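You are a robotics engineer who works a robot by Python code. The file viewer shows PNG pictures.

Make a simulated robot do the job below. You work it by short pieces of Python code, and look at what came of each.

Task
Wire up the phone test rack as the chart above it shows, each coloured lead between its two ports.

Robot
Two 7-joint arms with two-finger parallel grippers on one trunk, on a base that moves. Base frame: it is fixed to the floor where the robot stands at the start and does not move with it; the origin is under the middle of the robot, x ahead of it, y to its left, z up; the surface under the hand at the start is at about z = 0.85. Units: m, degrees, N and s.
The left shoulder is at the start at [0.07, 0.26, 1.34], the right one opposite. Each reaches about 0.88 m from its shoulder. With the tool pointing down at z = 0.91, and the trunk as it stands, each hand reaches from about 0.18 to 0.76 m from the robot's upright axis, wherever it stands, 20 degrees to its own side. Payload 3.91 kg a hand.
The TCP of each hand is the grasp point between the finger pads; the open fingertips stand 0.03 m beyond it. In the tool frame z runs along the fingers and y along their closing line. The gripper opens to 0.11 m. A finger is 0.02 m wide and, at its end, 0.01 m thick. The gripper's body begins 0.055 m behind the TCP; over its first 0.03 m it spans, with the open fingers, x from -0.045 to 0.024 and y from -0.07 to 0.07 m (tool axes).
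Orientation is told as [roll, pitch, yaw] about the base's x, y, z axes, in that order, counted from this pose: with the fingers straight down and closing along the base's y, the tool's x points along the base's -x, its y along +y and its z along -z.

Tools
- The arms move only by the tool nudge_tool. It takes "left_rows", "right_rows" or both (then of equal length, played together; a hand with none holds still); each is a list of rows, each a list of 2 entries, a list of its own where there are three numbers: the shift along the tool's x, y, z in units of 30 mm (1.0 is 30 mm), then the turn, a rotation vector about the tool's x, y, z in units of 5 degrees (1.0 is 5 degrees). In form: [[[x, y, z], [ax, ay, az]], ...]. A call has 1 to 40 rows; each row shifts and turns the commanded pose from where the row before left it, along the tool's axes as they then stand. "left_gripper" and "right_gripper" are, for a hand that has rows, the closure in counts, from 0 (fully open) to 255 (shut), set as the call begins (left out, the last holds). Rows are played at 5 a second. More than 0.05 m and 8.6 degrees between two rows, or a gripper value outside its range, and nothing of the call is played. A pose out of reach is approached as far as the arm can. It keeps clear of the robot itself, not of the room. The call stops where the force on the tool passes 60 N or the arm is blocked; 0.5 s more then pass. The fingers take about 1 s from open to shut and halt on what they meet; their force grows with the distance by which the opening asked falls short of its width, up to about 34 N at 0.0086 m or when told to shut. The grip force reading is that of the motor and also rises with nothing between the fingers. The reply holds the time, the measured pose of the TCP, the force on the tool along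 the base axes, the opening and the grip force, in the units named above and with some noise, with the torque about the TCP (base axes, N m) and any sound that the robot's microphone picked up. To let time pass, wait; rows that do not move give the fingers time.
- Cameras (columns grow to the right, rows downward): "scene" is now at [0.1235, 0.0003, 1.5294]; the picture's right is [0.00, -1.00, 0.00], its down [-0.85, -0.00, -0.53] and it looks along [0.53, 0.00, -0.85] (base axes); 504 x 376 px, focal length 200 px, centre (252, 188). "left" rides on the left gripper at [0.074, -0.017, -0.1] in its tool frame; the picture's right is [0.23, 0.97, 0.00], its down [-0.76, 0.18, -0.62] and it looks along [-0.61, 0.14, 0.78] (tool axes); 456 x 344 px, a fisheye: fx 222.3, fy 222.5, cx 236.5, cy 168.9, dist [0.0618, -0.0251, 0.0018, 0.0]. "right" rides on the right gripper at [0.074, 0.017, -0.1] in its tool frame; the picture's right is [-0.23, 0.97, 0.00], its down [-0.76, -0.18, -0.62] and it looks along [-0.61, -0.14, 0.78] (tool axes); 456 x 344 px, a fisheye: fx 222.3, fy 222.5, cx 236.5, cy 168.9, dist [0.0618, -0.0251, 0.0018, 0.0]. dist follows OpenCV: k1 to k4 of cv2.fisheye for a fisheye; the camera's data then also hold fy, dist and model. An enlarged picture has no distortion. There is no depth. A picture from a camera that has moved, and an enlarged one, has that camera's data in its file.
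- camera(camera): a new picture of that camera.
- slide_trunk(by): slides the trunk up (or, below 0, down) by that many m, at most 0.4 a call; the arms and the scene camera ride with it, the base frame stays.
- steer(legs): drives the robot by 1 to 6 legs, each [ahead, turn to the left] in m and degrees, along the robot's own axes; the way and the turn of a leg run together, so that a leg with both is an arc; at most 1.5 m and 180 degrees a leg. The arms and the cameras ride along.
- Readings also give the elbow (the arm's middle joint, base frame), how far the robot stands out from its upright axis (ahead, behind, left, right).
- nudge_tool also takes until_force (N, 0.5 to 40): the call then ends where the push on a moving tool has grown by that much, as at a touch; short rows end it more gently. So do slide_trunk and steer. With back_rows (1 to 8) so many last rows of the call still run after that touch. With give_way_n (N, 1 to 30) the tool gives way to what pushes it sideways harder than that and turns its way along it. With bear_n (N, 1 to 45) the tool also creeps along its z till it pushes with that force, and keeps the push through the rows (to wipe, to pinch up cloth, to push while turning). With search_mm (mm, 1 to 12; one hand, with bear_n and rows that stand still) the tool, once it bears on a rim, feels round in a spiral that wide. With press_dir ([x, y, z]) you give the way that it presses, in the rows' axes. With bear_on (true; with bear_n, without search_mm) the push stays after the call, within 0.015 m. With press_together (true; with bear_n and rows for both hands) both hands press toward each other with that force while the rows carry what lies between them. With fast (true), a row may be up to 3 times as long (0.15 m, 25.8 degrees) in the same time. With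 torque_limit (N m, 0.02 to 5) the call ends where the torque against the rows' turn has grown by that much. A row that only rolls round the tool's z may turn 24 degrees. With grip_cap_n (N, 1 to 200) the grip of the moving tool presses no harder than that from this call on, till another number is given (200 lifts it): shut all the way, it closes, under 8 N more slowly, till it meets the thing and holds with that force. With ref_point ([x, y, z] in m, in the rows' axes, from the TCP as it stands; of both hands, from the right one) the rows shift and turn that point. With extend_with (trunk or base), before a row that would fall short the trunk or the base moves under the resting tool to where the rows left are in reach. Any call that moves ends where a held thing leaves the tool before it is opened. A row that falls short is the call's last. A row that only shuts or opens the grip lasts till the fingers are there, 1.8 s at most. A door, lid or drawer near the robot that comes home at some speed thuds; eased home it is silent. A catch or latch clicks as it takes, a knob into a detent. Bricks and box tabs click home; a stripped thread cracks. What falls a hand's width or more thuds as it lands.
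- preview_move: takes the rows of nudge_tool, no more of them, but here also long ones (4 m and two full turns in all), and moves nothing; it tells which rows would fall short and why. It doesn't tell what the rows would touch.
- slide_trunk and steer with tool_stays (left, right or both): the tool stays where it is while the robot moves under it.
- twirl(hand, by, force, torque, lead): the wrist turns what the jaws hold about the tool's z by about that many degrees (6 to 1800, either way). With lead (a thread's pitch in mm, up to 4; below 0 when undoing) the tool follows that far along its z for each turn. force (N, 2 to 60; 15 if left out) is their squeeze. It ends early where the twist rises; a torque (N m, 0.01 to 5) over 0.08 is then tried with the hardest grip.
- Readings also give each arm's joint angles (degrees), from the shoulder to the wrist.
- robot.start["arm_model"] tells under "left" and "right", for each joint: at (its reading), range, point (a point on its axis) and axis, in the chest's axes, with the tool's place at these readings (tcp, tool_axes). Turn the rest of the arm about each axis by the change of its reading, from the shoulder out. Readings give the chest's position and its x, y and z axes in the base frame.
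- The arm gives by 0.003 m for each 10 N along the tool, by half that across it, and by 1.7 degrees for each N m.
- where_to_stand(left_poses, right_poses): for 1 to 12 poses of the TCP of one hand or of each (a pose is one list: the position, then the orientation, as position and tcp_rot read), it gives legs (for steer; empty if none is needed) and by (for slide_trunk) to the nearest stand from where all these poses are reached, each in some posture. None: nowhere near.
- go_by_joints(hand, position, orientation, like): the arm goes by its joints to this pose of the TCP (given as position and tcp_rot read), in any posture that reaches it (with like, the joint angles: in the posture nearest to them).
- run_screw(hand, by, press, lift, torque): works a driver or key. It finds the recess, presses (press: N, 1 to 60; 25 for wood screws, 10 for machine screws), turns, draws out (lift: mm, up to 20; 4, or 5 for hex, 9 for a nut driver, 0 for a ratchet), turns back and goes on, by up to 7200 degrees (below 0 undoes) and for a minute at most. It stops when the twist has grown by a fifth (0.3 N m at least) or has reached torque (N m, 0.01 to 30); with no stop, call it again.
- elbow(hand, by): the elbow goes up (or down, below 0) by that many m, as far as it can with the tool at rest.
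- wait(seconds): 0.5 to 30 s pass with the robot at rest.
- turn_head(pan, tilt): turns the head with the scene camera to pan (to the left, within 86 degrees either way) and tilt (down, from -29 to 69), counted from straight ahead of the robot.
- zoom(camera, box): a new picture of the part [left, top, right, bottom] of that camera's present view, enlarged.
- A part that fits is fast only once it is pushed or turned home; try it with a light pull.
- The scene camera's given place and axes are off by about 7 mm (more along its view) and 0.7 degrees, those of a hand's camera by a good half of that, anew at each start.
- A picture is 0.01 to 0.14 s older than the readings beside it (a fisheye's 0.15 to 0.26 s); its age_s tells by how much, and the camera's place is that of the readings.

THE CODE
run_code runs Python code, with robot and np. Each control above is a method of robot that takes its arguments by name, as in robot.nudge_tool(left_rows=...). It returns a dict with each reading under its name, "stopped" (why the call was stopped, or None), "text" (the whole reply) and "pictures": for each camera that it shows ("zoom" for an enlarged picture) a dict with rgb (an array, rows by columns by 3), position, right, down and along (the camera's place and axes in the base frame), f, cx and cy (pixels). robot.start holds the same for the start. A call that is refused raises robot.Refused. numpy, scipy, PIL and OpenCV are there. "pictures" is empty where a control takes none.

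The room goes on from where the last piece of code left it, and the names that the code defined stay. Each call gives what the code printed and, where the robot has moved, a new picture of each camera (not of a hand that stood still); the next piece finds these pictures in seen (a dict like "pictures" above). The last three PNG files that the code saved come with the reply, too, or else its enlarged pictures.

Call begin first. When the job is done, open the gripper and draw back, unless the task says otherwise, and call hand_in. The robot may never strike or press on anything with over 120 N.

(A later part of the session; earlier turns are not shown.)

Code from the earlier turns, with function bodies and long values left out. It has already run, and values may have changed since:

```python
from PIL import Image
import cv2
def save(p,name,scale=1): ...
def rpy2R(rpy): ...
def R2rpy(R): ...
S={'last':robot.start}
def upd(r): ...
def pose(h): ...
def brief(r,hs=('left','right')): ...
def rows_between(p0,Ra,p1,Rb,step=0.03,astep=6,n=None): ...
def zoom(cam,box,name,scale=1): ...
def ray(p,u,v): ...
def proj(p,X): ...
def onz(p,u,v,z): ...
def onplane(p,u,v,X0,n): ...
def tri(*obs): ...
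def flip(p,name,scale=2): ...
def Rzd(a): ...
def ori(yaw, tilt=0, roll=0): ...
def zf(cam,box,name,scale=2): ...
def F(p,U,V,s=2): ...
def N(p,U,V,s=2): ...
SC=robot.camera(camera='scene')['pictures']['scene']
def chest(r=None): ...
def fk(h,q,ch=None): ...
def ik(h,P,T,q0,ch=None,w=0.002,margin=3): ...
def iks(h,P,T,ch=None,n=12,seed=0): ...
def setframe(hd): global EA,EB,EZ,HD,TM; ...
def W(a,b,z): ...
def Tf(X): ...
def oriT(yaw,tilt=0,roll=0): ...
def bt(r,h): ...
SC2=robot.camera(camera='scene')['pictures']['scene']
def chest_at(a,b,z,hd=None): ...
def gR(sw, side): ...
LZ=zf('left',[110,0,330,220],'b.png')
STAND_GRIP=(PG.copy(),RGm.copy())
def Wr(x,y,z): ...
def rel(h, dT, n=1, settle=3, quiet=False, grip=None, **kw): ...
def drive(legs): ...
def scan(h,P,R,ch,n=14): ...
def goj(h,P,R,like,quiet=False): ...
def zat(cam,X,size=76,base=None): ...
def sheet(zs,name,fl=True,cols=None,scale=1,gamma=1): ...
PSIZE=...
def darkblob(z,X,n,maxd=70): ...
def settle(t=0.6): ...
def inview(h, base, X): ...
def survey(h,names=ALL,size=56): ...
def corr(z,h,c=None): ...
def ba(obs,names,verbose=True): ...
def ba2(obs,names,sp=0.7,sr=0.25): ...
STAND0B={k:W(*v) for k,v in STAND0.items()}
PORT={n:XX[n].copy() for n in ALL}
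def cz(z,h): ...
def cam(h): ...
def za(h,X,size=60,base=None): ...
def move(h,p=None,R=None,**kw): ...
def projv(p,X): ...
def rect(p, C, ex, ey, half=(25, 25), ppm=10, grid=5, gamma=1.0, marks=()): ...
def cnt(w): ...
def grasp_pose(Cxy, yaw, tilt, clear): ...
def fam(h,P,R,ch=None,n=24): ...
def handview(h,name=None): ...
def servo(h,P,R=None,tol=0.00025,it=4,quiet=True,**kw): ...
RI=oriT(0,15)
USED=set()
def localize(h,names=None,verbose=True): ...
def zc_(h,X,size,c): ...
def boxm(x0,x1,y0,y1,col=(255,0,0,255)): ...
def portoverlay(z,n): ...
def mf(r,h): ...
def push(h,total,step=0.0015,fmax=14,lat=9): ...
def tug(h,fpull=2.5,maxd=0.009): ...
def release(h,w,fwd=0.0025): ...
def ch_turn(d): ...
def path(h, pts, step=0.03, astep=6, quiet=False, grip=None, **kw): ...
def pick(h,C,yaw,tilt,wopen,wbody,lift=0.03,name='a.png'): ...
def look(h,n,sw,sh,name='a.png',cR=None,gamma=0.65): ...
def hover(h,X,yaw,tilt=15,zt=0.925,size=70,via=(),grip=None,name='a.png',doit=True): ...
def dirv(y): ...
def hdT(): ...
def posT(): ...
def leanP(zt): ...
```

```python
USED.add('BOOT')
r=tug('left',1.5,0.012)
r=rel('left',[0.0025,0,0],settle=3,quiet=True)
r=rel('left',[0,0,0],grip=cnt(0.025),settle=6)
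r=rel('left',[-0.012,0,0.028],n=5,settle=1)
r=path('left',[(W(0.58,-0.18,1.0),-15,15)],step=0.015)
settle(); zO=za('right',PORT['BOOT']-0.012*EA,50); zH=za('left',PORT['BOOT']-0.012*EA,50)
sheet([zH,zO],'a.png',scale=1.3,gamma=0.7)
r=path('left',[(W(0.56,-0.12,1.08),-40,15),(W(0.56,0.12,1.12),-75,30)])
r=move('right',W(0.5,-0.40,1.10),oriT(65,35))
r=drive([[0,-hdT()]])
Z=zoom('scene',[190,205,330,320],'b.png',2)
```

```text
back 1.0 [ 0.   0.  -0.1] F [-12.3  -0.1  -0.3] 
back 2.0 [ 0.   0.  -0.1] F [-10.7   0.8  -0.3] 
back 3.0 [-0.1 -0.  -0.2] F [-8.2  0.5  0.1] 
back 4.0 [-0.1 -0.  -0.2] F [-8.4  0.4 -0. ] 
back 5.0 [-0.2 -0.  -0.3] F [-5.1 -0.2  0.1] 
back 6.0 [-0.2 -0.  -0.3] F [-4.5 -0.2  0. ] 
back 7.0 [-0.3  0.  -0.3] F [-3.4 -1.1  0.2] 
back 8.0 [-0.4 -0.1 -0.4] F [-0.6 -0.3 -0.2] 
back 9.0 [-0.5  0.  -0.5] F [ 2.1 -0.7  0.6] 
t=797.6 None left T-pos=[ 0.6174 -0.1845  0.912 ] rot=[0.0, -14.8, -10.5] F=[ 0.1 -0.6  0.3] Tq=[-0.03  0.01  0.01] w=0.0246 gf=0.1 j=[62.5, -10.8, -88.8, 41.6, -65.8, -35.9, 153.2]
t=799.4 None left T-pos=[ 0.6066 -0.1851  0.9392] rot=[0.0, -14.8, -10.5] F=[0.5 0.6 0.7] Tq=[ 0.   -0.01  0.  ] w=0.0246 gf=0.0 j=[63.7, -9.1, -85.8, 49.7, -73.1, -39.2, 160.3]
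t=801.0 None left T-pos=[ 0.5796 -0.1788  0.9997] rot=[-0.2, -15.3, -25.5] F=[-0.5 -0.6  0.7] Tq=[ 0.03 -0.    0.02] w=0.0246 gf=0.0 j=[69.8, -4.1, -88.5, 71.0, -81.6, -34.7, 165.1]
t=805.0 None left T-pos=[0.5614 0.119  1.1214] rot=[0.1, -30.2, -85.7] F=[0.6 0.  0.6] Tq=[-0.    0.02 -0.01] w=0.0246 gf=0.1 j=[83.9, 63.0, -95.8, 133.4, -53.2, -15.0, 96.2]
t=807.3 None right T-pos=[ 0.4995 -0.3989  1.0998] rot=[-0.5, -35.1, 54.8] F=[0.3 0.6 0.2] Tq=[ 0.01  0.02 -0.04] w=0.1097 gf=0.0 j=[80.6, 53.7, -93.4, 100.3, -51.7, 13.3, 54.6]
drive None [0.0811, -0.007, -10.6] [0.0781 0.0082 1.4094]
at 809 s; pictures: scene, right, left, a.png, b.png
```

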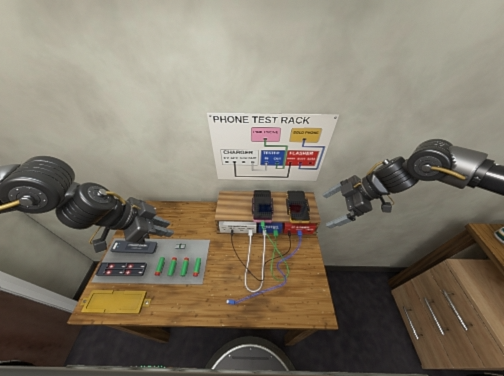

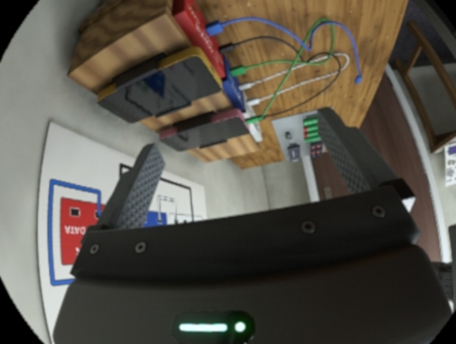

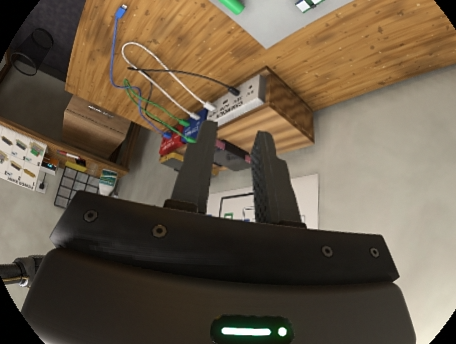

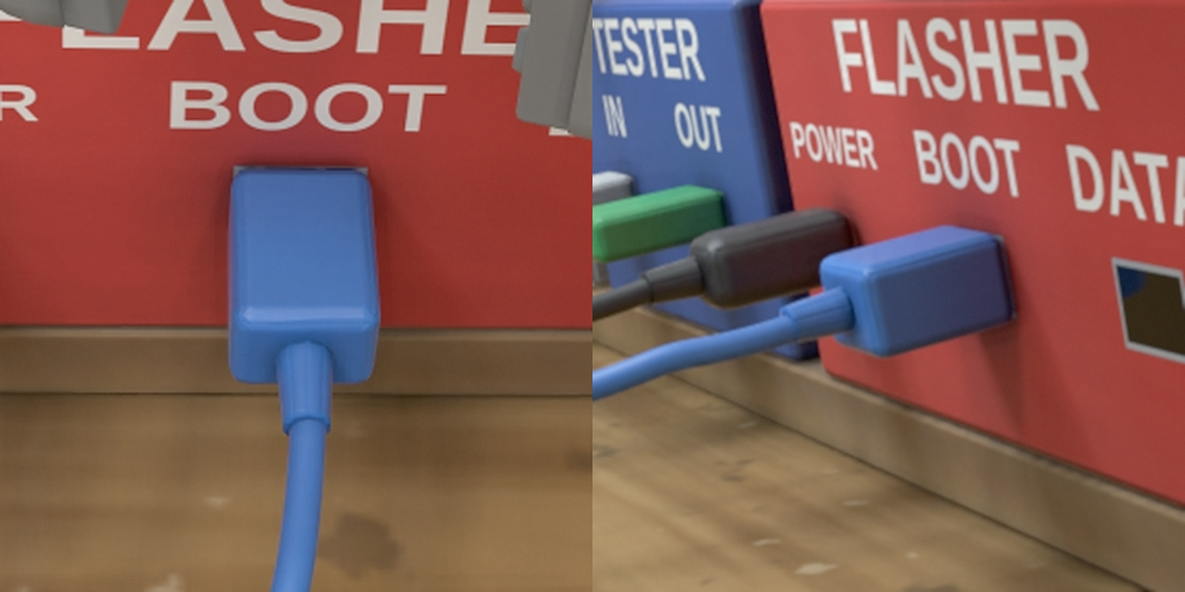

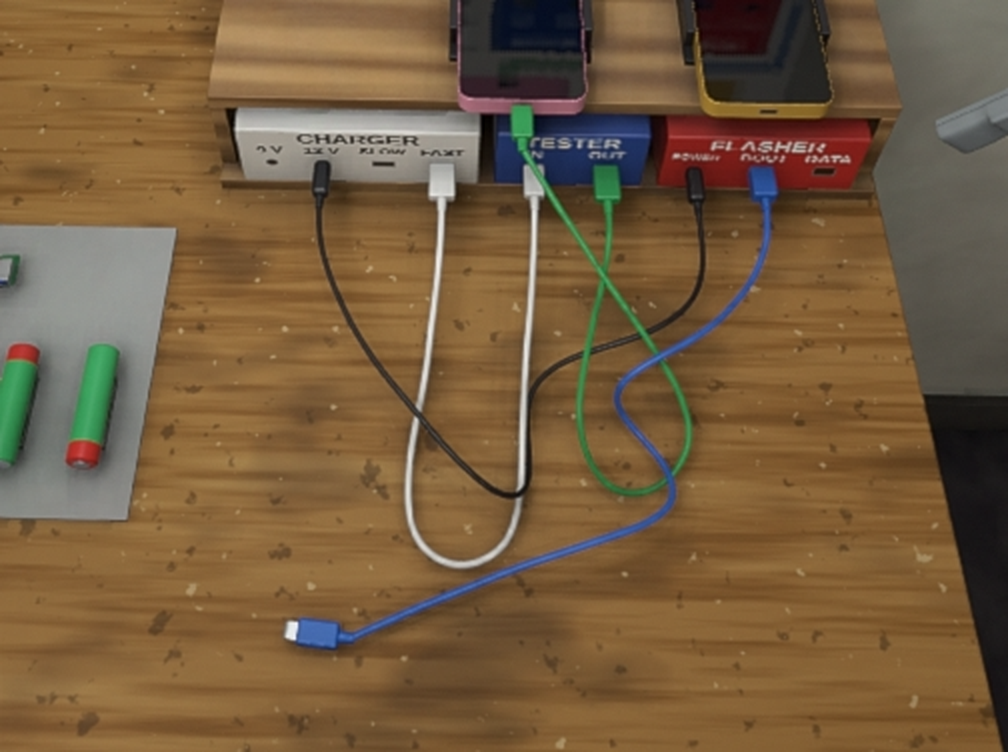

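```python
print('ribs (as the stand stood after my test push)',Tf(onz(*F(LZ,417,594),0.853)),Tf(onz(*F(LZ,403,237),0.853)),'foot corners',Tf(onz(*F(LZ,404,783),0.852)),Tf(onz(*F(LZ,388,160),0.852)),Tf(onz(*F(LZ,780,782),0.852)))
print({k:Tf(v) for k,v in STAND0B.items()},Tf(STAND_GRIP[0]))
XC=onz(Z,318/2,633/2,0.8565); print(Tf(XC),Tf(onz(Z,286/2,630/2,0.854)),Tf(onz(Z,352/2,638/2,0.854)))
z=hover('right',XC,84,via=[(W(0.45,-0.08,1.07),75,20)],grip=cnt(0.028))
```

```text
ribs (as the stand stood after my test push) [0.6174 0.0948 0.853 ] [ 0.6219 -0.157   0.853 ] foot corners [0.6263 0.1787 0.852 ] [ 0.6339 -0.24    0.852 ] [0.4341 0.176  0.852 ]
{'TL': array([0.5947, 0.1701, 1.115 ]), 'BL': array([0.4377, 0.1722, 0.865 ]), 'BR': array([ 0.422 , -0.2406,  0.865 ])} [ 0.5775 -0.0338  1.1022]
[0.377  0.0755 0.8565] [0.379  0.0923 0.854 ] [0.3751 0.0581 0.854 ]
t=813.1 None right T-pos=[0.3758 0.0669 0.923 ] rot=[0.0, -15.2, 73.3] F=[-0.9 -0.1  0.4] Tq=[ 0.01  0.   -0.01] w=0.0279 gf=0.1 j=[62.9, -1.9, -110.1, 103.6, -60.9, -35.5, 103.4]
centre [0.377  0.0755 0.8565]
at 814 s; pictures: scene, right, a.png
```

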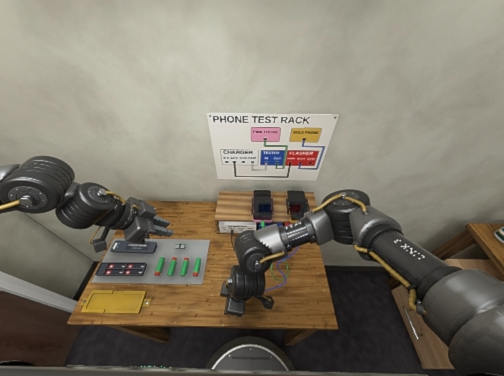

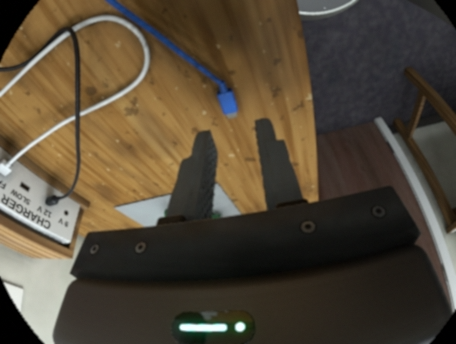

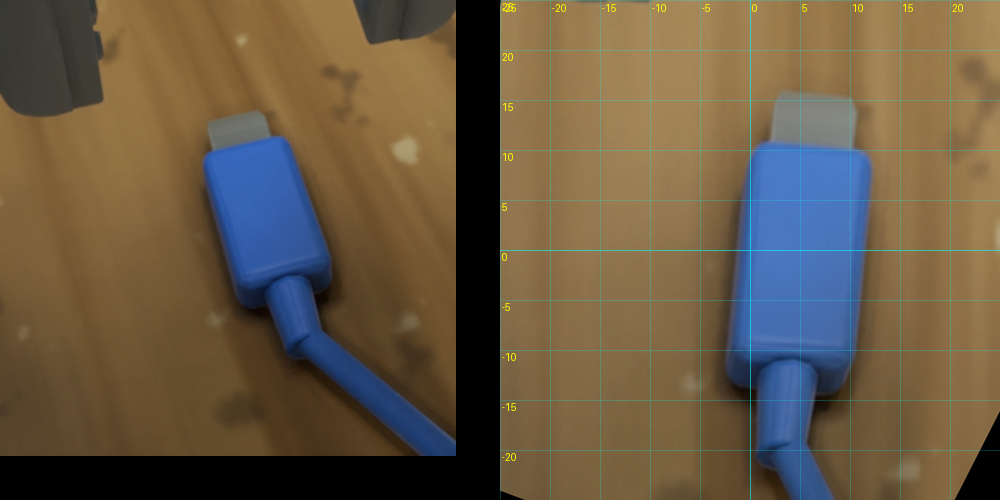

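```python
yw=84.9; C=XC+W(0.00615,0.0104,0)-0.0127*dirv(yw)
gp=pick('right',C,yw,15,0.024,0.012)
if gp is not None:
    r=path('right',[(W(0.40,-0.02,0.99),65,15),(W(0.44,-0.16,1.02),40,15),(W(0.52,-0.23,1.01),15,15),(W(0.57,-0.20,0.99),5,15),(W(0.585,-0.1771,0.983),0,15)],step=0.015)
    Z=zoom('scene',[190,205,330,320],'b.png',2)
```

```text
t=816.7 None right T-pos=[0.3815 0.0657 0.8851] rot=[-0.1, -15.2, 74.5] F=[ 0.4  0.3 -0.4] Tq=[-0.01 -0.01  0.01] w=0.0238 gf=0.1 j=[59.2, -1.0, -112.1, 97.0, -54.3, -35.3, 93.1]
touch: low corner z 0.8503 [ 0.1 -0.2  0.3]
t=823.5 None right T-pos=[0.3799 0.0654 0.8829] rot=[-0.1, -15.2, 74.5] F=[ 0.9 -0.1  1.2] Tq=[ 0.03 -0.03  0.02] w=0.0114 gf=34.2 j=[58.9, -0.9, -112.2, 96.6, -53.9, -35.4, 92.5]
t=825.8 None right T-pos=[0.3808 0.0664 0.9119] rot=[-0.1, -15.2, 74.5] F=[0.  0.  0.4] Tq=[ 0.03 -0.04  0.04] w=0.0114 gf=33.6 j=[61.5, -1.2, -109.8, 101.3, -59.4, -35.2, 98.5]
TCP over desk at grasp 0.0329 TCP-C [-0.0021 -0.0079  0.0329]
t=833.7 None right T-pos=[ 0.5836 -0.1778  0.9837] rot=[0.0, -15.0, -10.5] F=[-0.6 -0.  -0.5] Tq=[ 0.02 -0.04  0.  ] w=0.0114 gf=34.2 j=[75.8, 27.2, -103.7, 102.3, -67.9, -31.0, 161.7]
at 834 s; pictures: scene, right, a.png, b.png
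```

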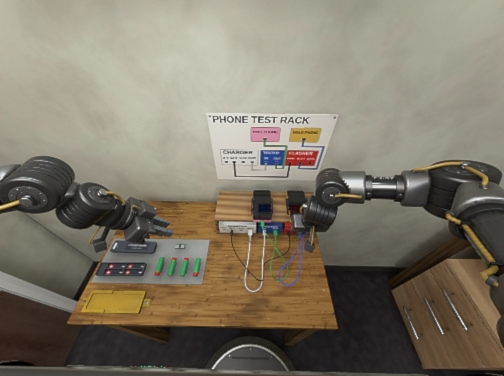

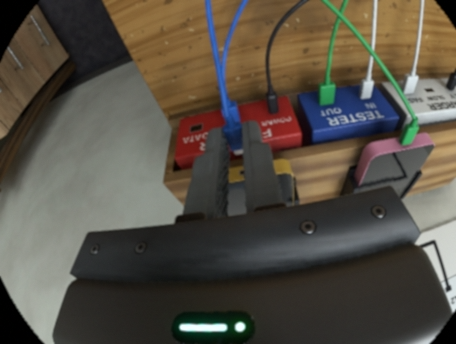

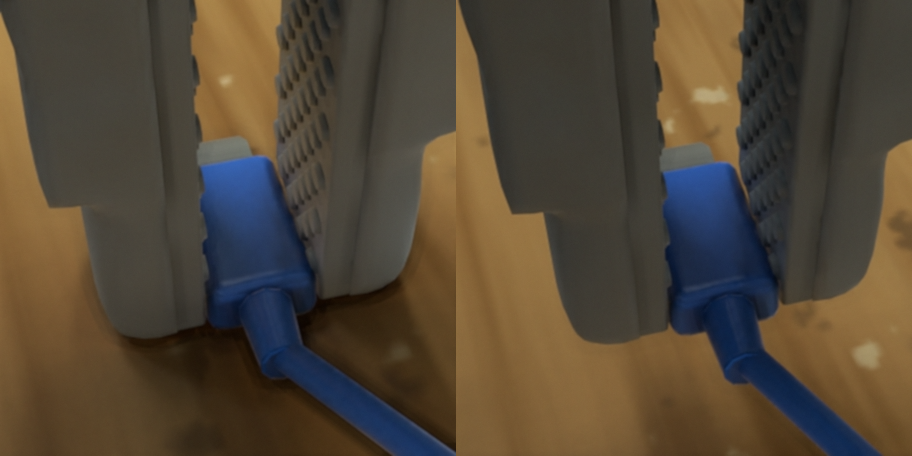

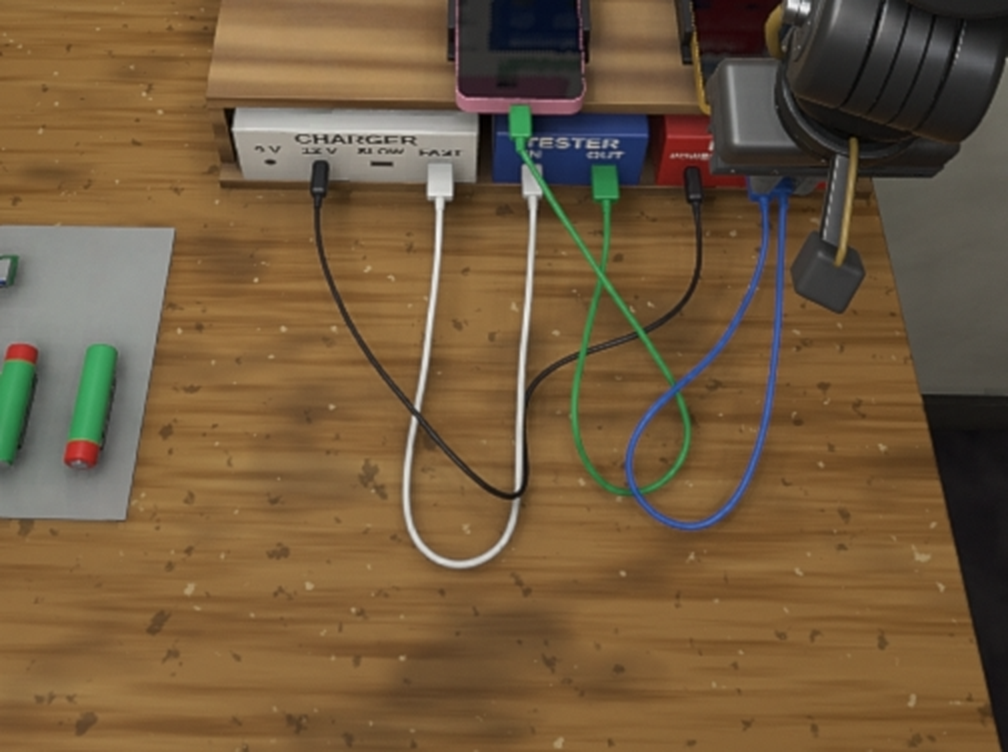

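```python
r=move('left',W(0.545,0.08,1.07),oriT(-80,47),grip=0)
r=move('left',W(0.548,-0.03,1.012),oriT(-80,47),step=0.02)
r=move('right',W(0.604,-0.1771,0.9813),RI,step=0.007)
zH,zO,cH,cO=look('right','gold',0.0083,0.0025)
```

```text
t=836.0 None left T-pos=[0.5464 0.0812 1.0682] rot=[0.2, -47.0, -90.7] F=[0.2 0.  0.2] Tq=[-0.02  0.02  0.02] w=0.1102 gf=0.0 j=[68.4, 40.8, -93.1, 113.1, -33.1, -8.7, 68.1]
t=838.0 None left T-pos=[ 0.5478 -0.0299  1.0119] rot=[0.2, -47.2, -90.6] F=[ 0.3  0.2 -0.1] Tq=[-0.03 -0.01 -0.01] w=0.1102 gf=0.0 j=[63.6, 23.3, -96.4, 100.4, -28.0, -15.2, 67.1]
t=839.4 None right T-pos=[ 0.6039 -0.1772  0.98  ] rot=[0.0, -15.0, -10.5] F=[ 0.4 -0.4  0. ] Tq=[-0.03  0.   -0.02] w=0.0114 gf=34.3 j=[76.4, 26.3, -104.3, 97.8, -65.6, -28.9, 158.0]
right loc ['DATA'] [-0.22 -0.37 -0.21  0.1  -0.07  0.02] res [-0.  0.]
left loc ['gold'] [-0.02 -0.21  0.05  0.06  0.    0.03] res [-0. -0.]
at 840 s; pictures: scene, right, left, a.png
```

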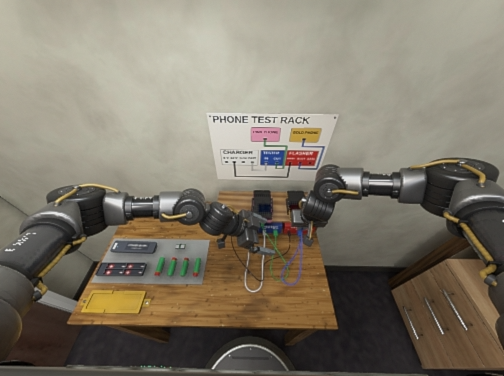

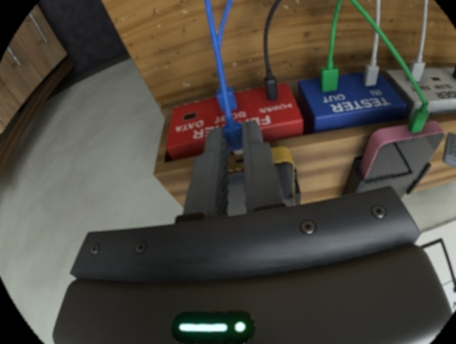

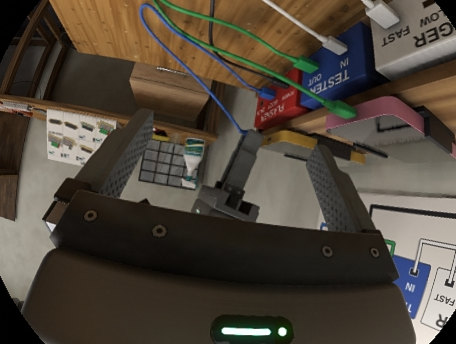

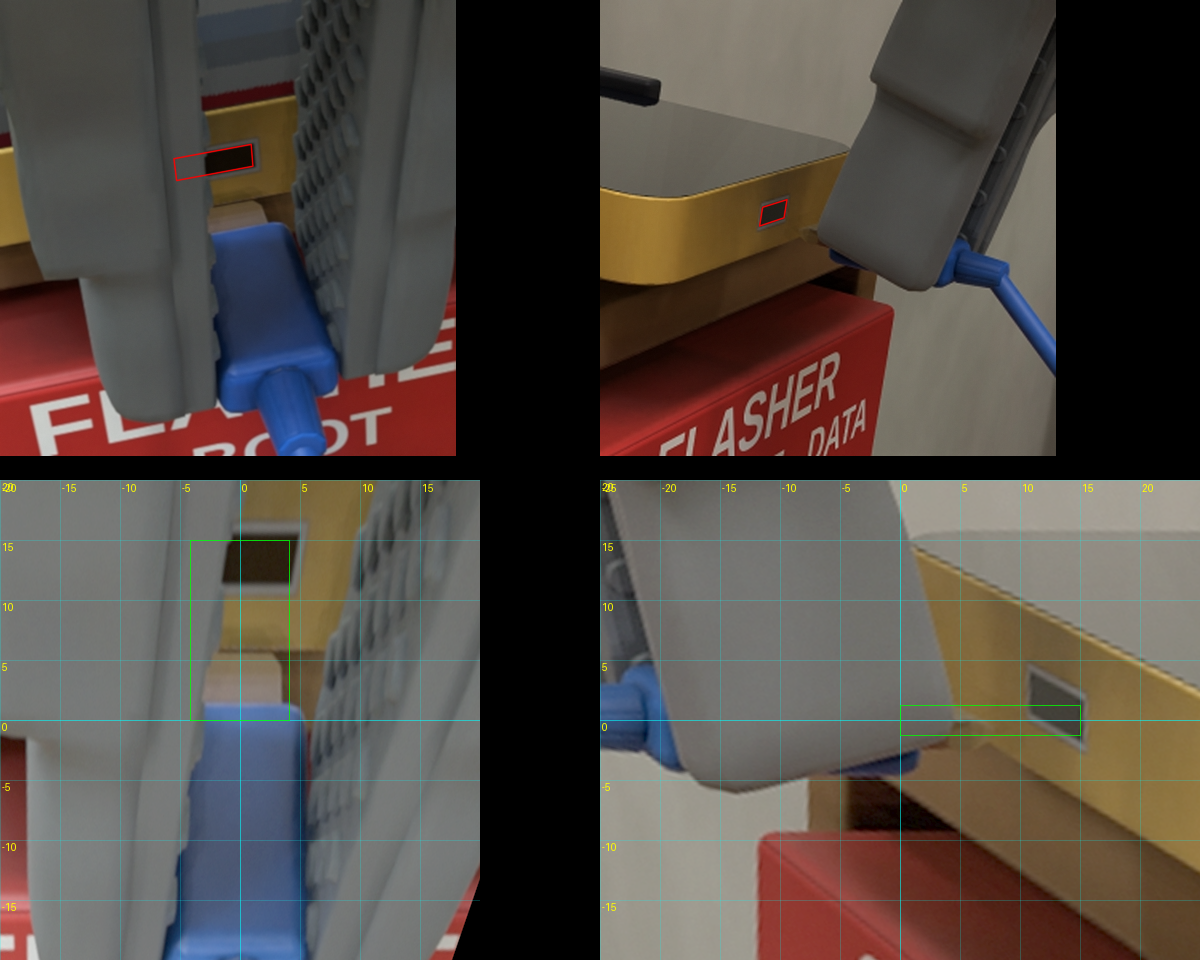

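```python
r=rel('right',[0.0053,-0.0005,0.0010],n=2,settle=4)
zH,zO,cH,cO=look('right','gold',0.0083,0.0025)
```

```text
t=841.2 None right T-pos=[ 0.6093 -0.1778  0.9822] rot=[0.0, -15.0, -10.5] F=[ 1.3 -0.2  0.2] Tq=[ 0.03 -0.   -0.01] w=0.0114 gf=34.5 j=[76.6, 26.1, -104.1, 96.8, -65.5, -28.3, 157.2]
right loc ['DATA'] [ 0.1  -0.32 -0.06  0.07  0.02  0.03] res [-0.  0.]
left loc ['gold'] [ 0.04 -0.31  0.11  0.1   0.03  0.04] res [-0. -0.]
at 842 s; pictures: scene, right, a.png
```

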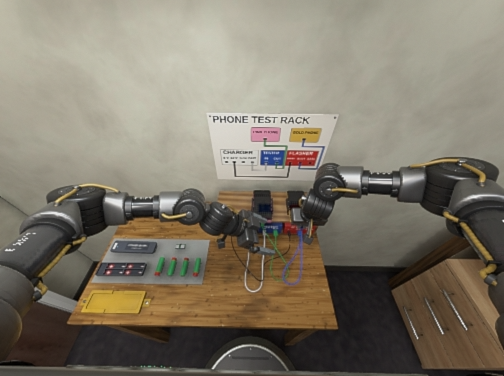

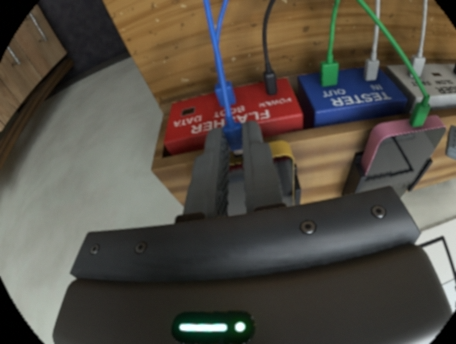

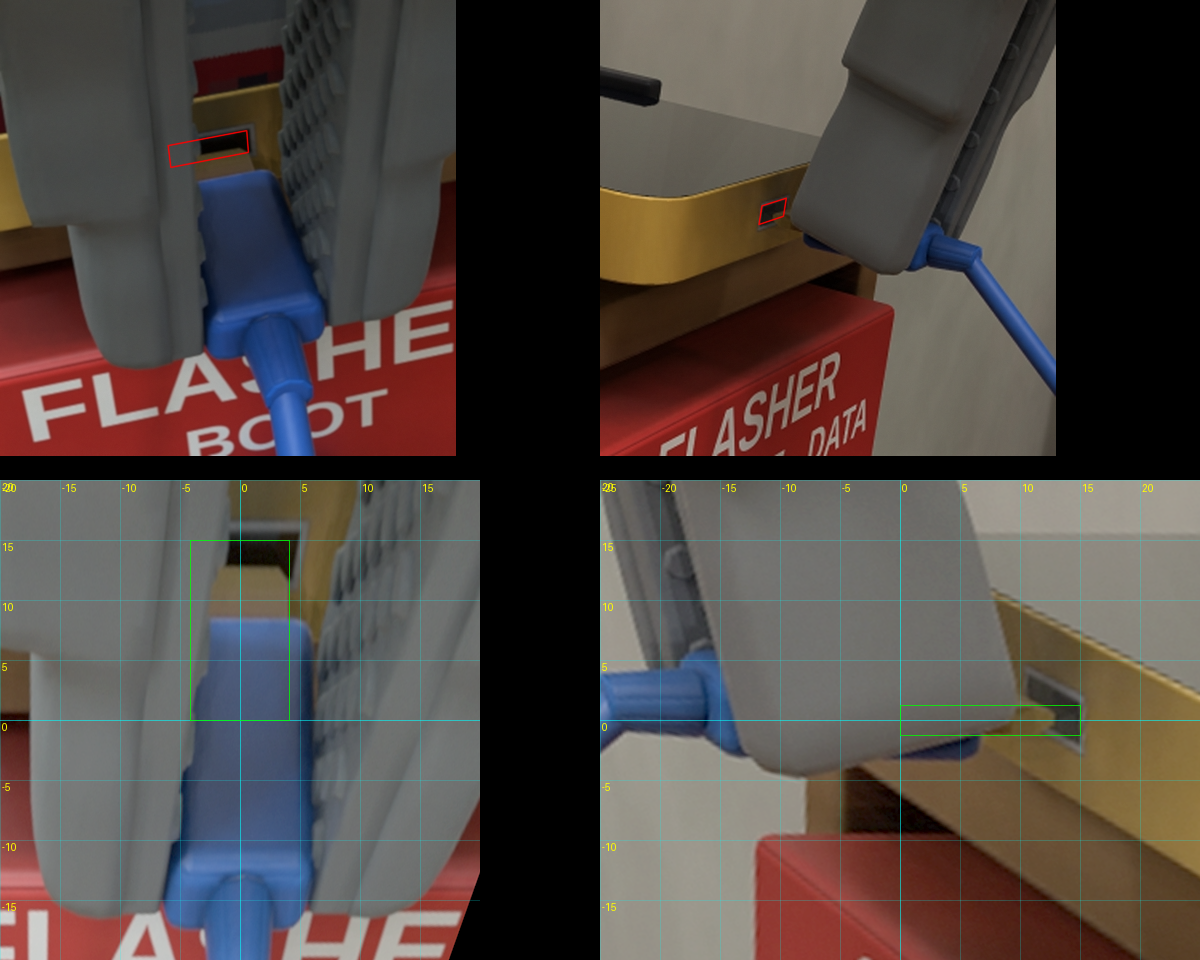

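```python
r=push('right',0.018)
USED.add('gold')
zH,zO,cH,cO=look('right','gold',0.0083,0.0025)
```

```text
cmd 1.5 [ 0.9  0.1 -0.1] F [-0.3 -0.  -0.3]  []
cmd 3.0 [ 2.9 -0.2  0.4] F [-1.6 -0.2  0.4]  []
cmd 4.5 [ 2.4 -0.5 -0.7] F [-3.6  0.4  0.6]  []
cmd 6.0 [ 4.7  0.4 -0.8] F [-5.7 -0.1  0.2]  []
cmd 7.5 [ 4.9 -1.8  0.7] F [-6.9 -0.1  0.7]  []
cmd 9.0 [ 3.9 -0.2  0. ] F [-9.2 -0.2  0.8]  []
cmd 10.5 [ 5.4 -0.3  0.5] F [-10.8   0.2   0.9]  []
cmd 12.0 [ 9.2 -1.3 -1. ] F [-8.1  0.1  0.2]  [('heard', 'snap')]
cmd 13.5 [ 9.3 -1.2 -1. ] F [-10.4  -0.8   0.7]  []
cmd 15.0 [ 9.5 -1.3 -0.9] F [-12.9  -0.1   0.9]  []
cmd 16.5 [ 9.6 -1.3 -0.9] F [-15.7   0.6   1.2]  []
right loc ['DATA'] [ 0.37 -0.12  0.08  0.02  0.08  0.03] res [-0. -0.]
left loc [] [0. 0. 0. 0. 0. 0.] res []
at 853 s; pictures: scene, right, a.png
```

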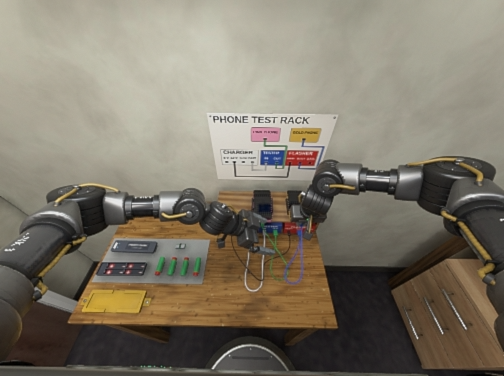

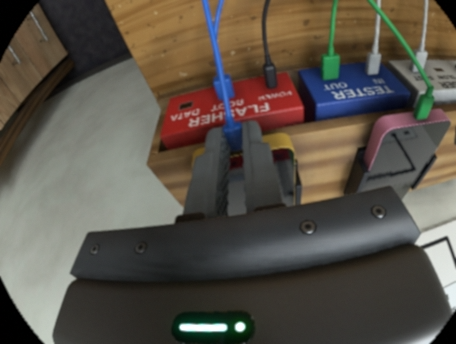

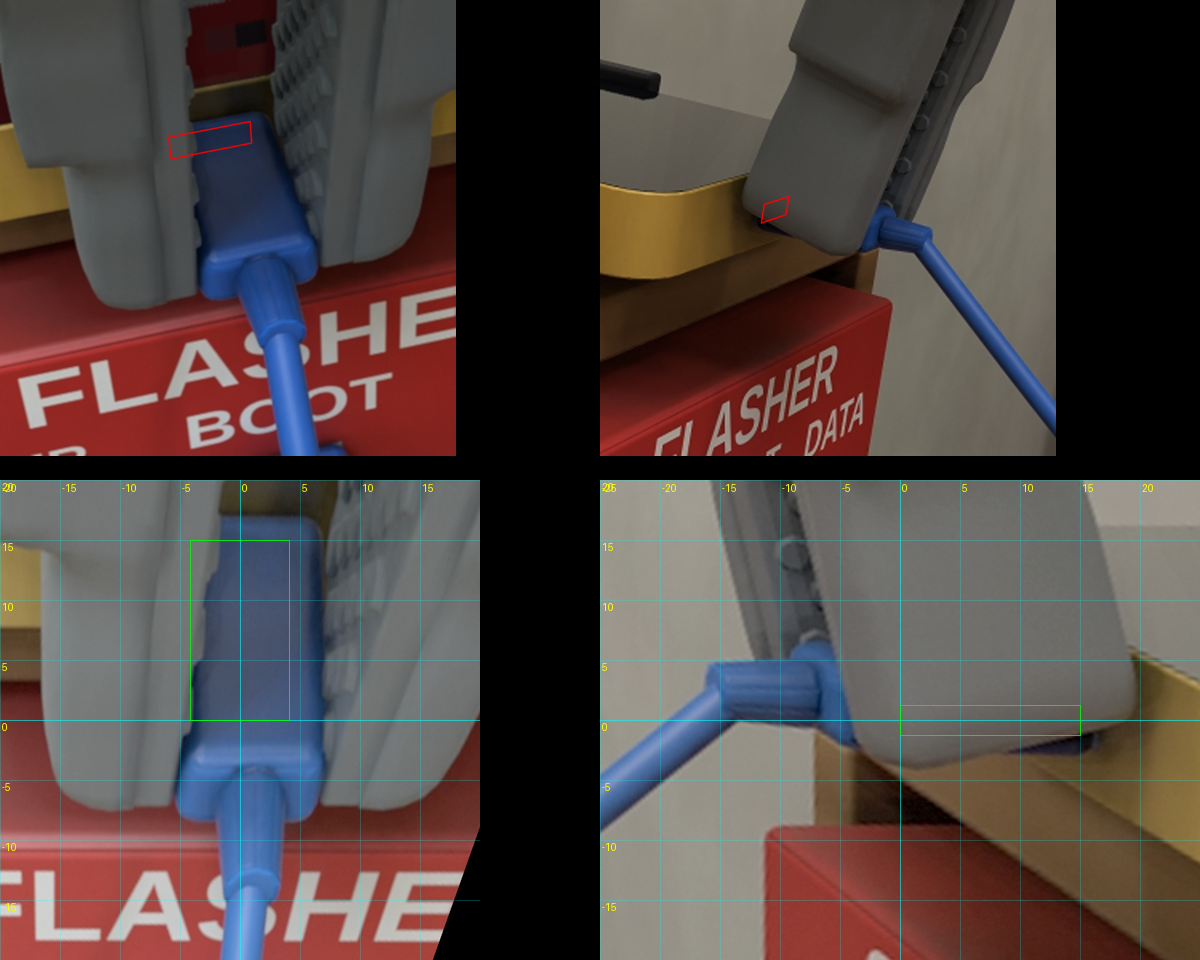

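```python
r=tug('right',1.5,0.012)
r=rel('right',[0.0025,0,0],settle=3,quiet=True)
r=rel('right',[0,0,0],grip=cnt(0.023),settle=6)
r=rel('right',[-0.004,0,0.022],n=5,settle=1)
r=path('right',[(W(0.585,-0.19,1.05),15,15)],step=0.015)
settle(); zO=za('left',PORT['gold']-0.012*EA,50); zH=za('right',PORT['gold']-0.012*EA,50)
sheet([zH,zO],'a.png',scale=1.3,gamma=0.7)
r=move('left',W(0.55,0.2,1.10),oriT(-85,35))
r=path('right',[(W(0.53,-0.36,1.05),70,40),(W(0.52,-0.33,0.93),90,50)],grip=0)
settle(); RS=cam('right'); zs=za('right',W(0.53,-0.08,0.89),130,RS); flip(zs,'b.png')
ZL=zoom('scene',[205,205,325,305],'c.png',2)
```

```text
back 1.0 [0. 0. 0.] F [-14.5   0.1   0.7] 
back 2.0 [-0.1 -0.  -0.1] F [-12.6   0.5   0.7] 
back 3.0 [-0.2  0.1 -0.1] F [-10.7   0.6   0.6] 
back 4.0 [-0.2  0.1 -0.1] F [-8.8  0.4  0.4] 
back 5.0 [-0.3  0.1 -0.2] F [-7.2 -1.   0.6] 
back 6.0 [-0.3  0.1 -0.2] F [-5.3 -1.5  0.4] 
back 7.0 [-0.4  0.  -0.3] F [-3.2  0.  -0.2] 
back 8.0 [-0.5  0.1 -0.3] F [-1.3  0.4  0.1] 
back 9.0 [-0.6  0.1 -0.4] F [ 1.8 -0.2  1.1] 
t=865.2 None right T-pos=[ 0.6193 -0.1786  0.9822] rot=[0.1, -14.9, -10.6] F=[ 0.1 -0.3  0.1] Tq=[-0.01  0.02 -0.03] w=0.0233 gf=0.3 j=[76.5, 25.8, -103.5, 94.4, -65.2, -27.3, 155.3]
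t=866.5 None right T-pos=[ 0.616  -0.1781  1.0023] rot=[0.1, -14.9, -10.6] F=[0.8 0.4 0.4] Tq=[ 0.03  0.01 -0.01] w=0.0233 gf=0.0 j=[78.4, 26.4, -102.3, 97.6, -68.4, -26.5, 158.2]
t=868.0 None right T-pos=[ 0.5842 -0.1893  1.0512] rot=[0.0, -15.1, 4.4] F=[ 0.9 -0.   0.5] Tq=[-0.01  0.02  0.  ] w=0.0233 gf=0.1 j=[83.7, 32.6, -101.8, 111.1, -70.1, -23.8, 150.4]
t=871.2 None left T-pos=[0.5495 0.1984 1.1019] rot=[0.2, -35.2, -95.7] F=[ 0.4 -0.   0.8] Tq=[-0.03  0.03  0.03] w=0.1102 gf=0.1 j=[81.6, 51.4, -96.4, 115.0, -47.9, 3.4, 66.3]
t=874.9 None right T-pos=[ 0.5195 -0.331   0.932 ] rot=[0.2, -50.0, 79.1] F=[0.2 0.2 0.1] Tq=[-0.01 -0.    0.  ] w=0.1101 gf=0.1 j=[60.0, 57.0, -105.9, 80.4, -25.9, 36.8, 27.3]
at 875 s; pictures: scene, right, left, a.png, b.png, c.png
```

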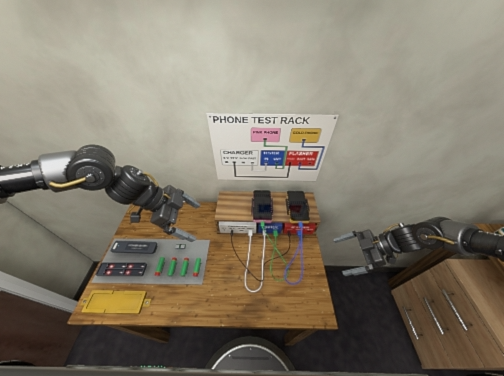

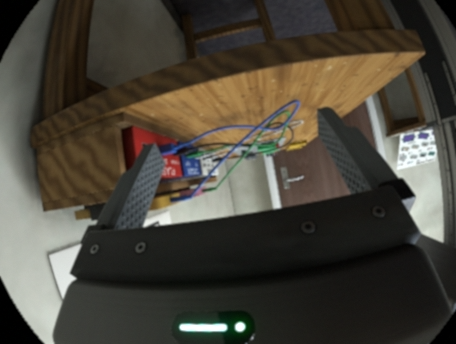

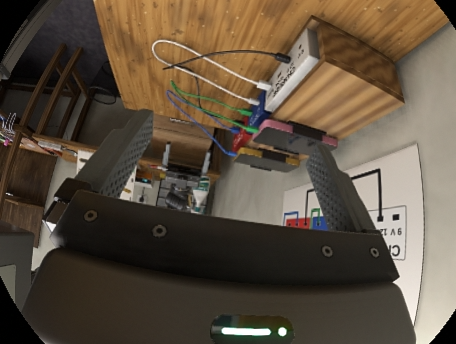

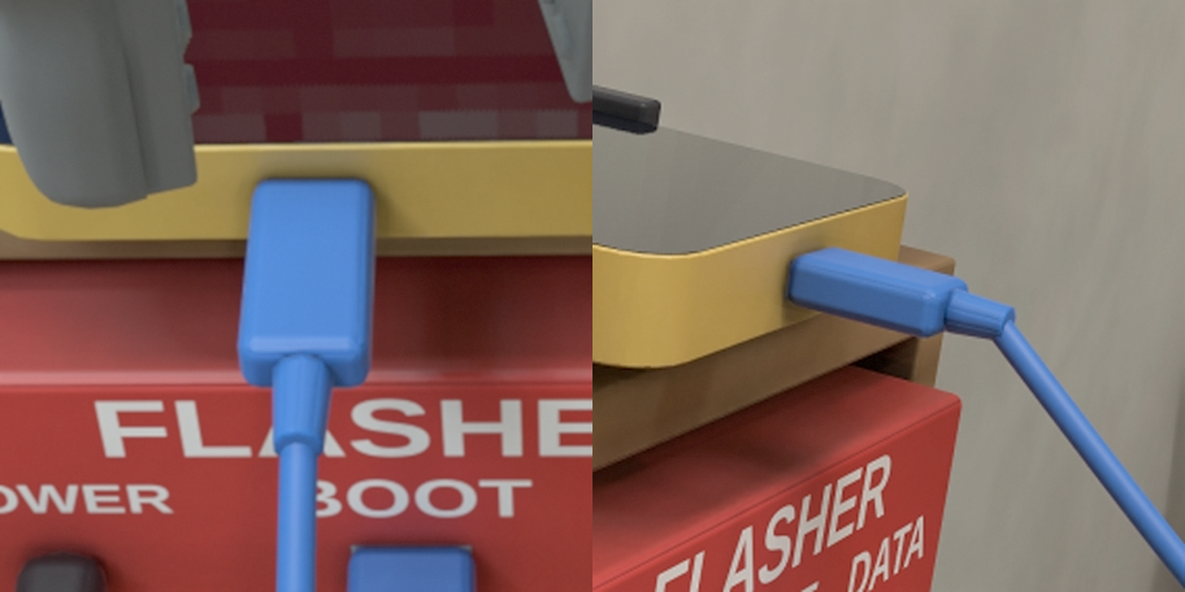

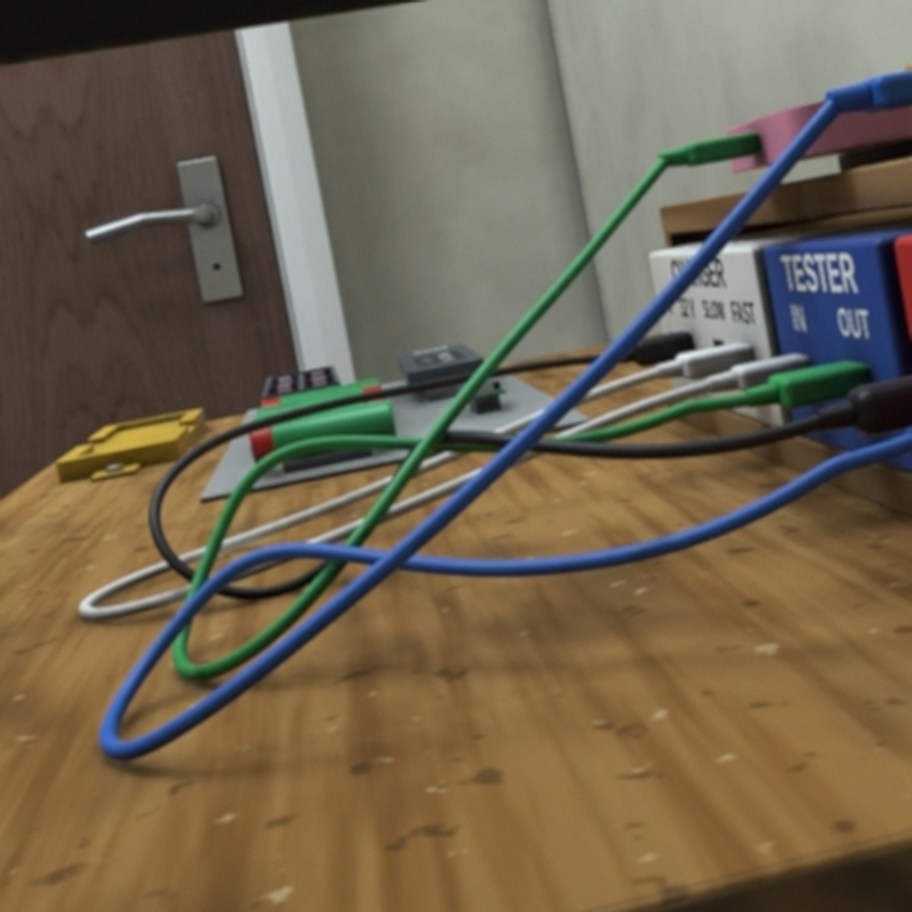

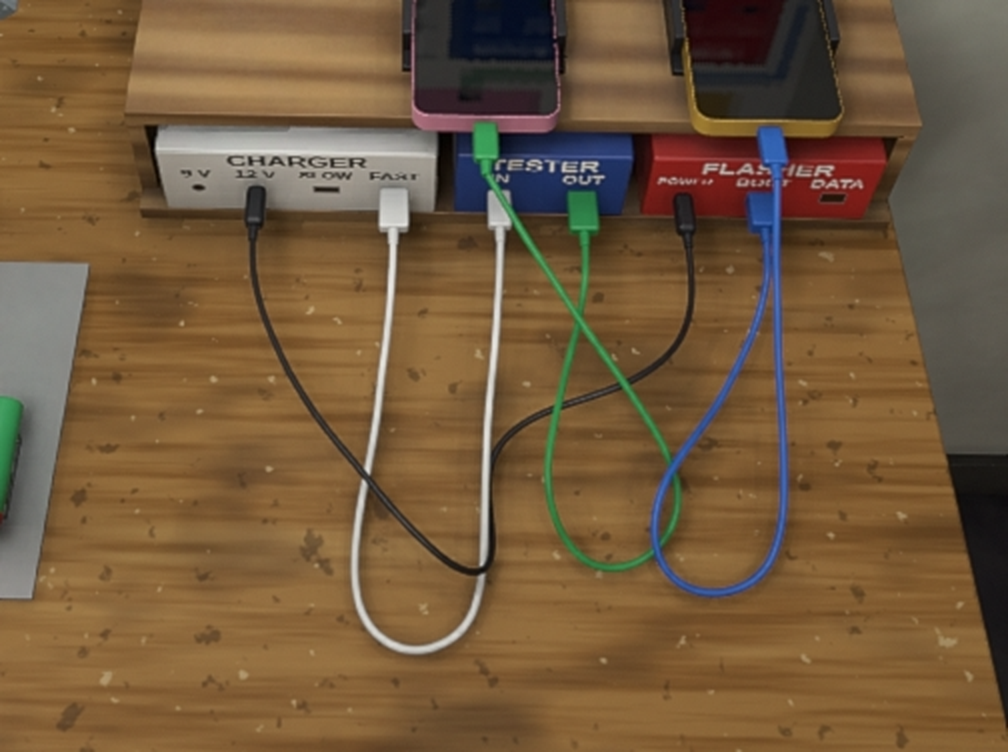

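```python
for n,o in dict(white=[N(ZL,412,652),F(zs,84,608)],blue=[N(ZL,712,595),F(zs,108,745)],green=[N(ZL,608,569),F(zs,180,665)],blackfront=[N(ZL,475,573),F(zs,153,520)]).items():
    X_,e=tri(*o); print(n,Tf(X_),e,Tf(onz(*o[0],0.852)))
# how far the test push had moved the stand: same camera, before and after
A=np.hstack([SC['rgb'][155:260,195:340],SC2['rgb'][155:260,195:340]]); Image.fromarray(A).resize((A.shape[1]*4,A.shape[0]*4),Image.LANCZOS).save('a.png')
g1=cv2.cvtColor(SC['rgb'],cv2.COLOR_RGB2GRAY); g2=cv2.cvtColor(SC2['rgb'],cv2.COLOR_RGB2GRAY)
pts=np.array([[222,233],[252,233],[281,232],[310,233],[222,193],[253,196],[160,230],[125,260],[285,258]],np.float32).reshape(-1,1,2)
q,st,_=cv2.calcOpticalFlowPyrLK(g1,g2,pts,None,winSize=(17,17),maxLevel=2)
for p_,q_ in zip(pts[:,0],q[:,0]):
    zz=0.85 if p_[0]<200 or p_[1]>250 else (0.90 if p_[1]>220 else 1.02)
    print(p_,q_-p_,(Tf(onz(SC2,*q_,zz))-Tf(onz(SC,*p_,zz)))*1000)
```

```text
white [0.411  0.0039 0.8502] [1.5, 1.5] [0.409  0.0035 0.852 ]
blue [ 0.4372 -0.1391  0.8484] [3.1, 3.1] [ 0.433 -0.139  0.852]
green [ 0.4483 -0.0906  0.8499] [2.6, 2.6] [ 0.445  -0.0908  0.852 ]
blackfront [ 0.439  -0.0254  0.8764] [2.8, 2.8] [ 0.4435 -0.0269  0.852 ]
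[222. 233.] [-0.49    2.4562] [-9.0837  0.7236  0.    ]
[252. 233.] [0.0293 1.8748] [-6.8761 -0.2937  0.    ]
[281. 232.] [-0.7683  1.0594] [-3.8299  2.8062  0.    ]
[310. 233.] [-2.402  0.409] [-1.3823  8.3697 -0.    ]
[222. 193.] [-2.7408  1.9196] [-7.6345  8.2167  0.    ]
[253. 196.] [0.3007 1.9852] [-7.6493 -1.192   0.    ]
[160. 230.] [0.1389 0.0977] [ 0.0065 -0.3129  0.    ]
[125. 260.] [14.8284  1.4114] [ -4.0133 -52.7518   0.    ]
[285. 258.] [-0.1536  0.1006] [-0.1583  0.3428  0.    ]
at 875 s; pictures: a.png
```

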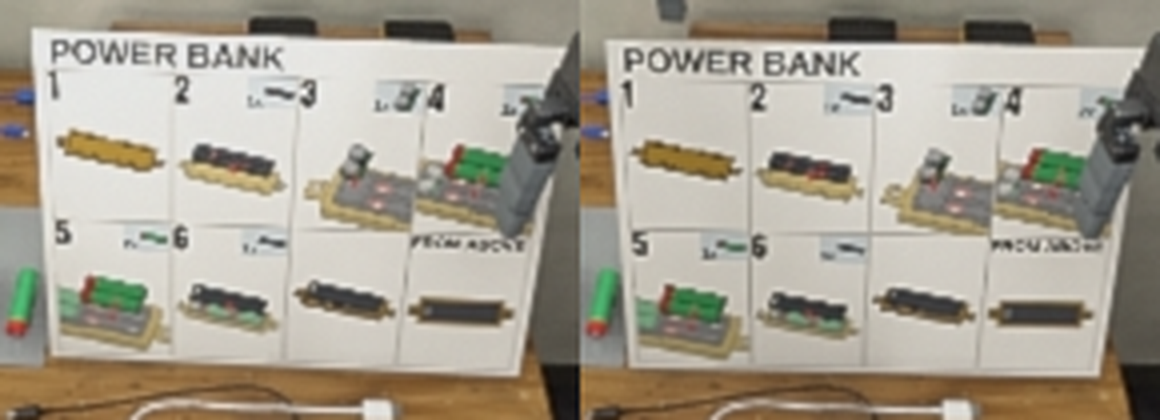

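```python
r=robot.camera(camera='scene')
print(r['text'])
```

```text
taken
at 875 s; pictures: none, as the robot has not moved
```

```python
ps=robot.camera(camera='scene')['pictures']['scene']; save(ps,'a.png',2)
pr=cam('right'); save(pr,'b.png',2)
pl=cam('left'); save(pl,'c.png',2)
print(S['last']['text'])
```

```text
time: 875.5
left_position: [0.5767, 0.0932, 1.1018]
left_tcp_rot: [0.3, -35.0, -95.7]
left_wrist_force: [-0.3, 0.3, 0.1]
left_mean force: [0.3, 0.35, -0.1]
left_torque: [0.03, -0.02, 0.0]
left_gripper_width: 0.1102
left_gripper_force: 0.1
left_joint angles: [81.2, 51.3, -96.6, 114.7, -47.6, 3.2, 65.9]
left_elbow: [0.4972, 0.4545, 1.366]
right_position: [0.4498, -0.4213, 0.932]
right_tcp_rot: [0.2, -49.9, 79.1]
right_wrist_force: [-0.2, -0.4, 0.3]
right_mean force: [-0.05, 0.23, 0.06]
right_torque: [0.01, 0.03, 0.02]
right_gripper_width: 0.1101
right_gripper_force: 0.0
right_joint angles: [60.0, 57.1, -105.9, 80.4, -25.9, 36.7, 27.4]
right_elbow: [0.2276, -0.6095, 1.288]
trunk travel left (down, up): [-0.919, 0.021]
robot x, y, heading: [0.0811, -0.007, -10.6]
stands out: [0.542, 0.284, 0.606, 0.633]
chest position: [0.0767, -0.0058, 1.4101]
chest axes: [[0.9819, -0.1895, 0.0001], [0.1895, 0.9819, 0.0001], [-0.0001, -0.0001, 1.0]]
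head pan, tilt: [-0.1, 48.1]
stops so far: 2
at 875 s; pictures: a.png, b.png, c.png
```

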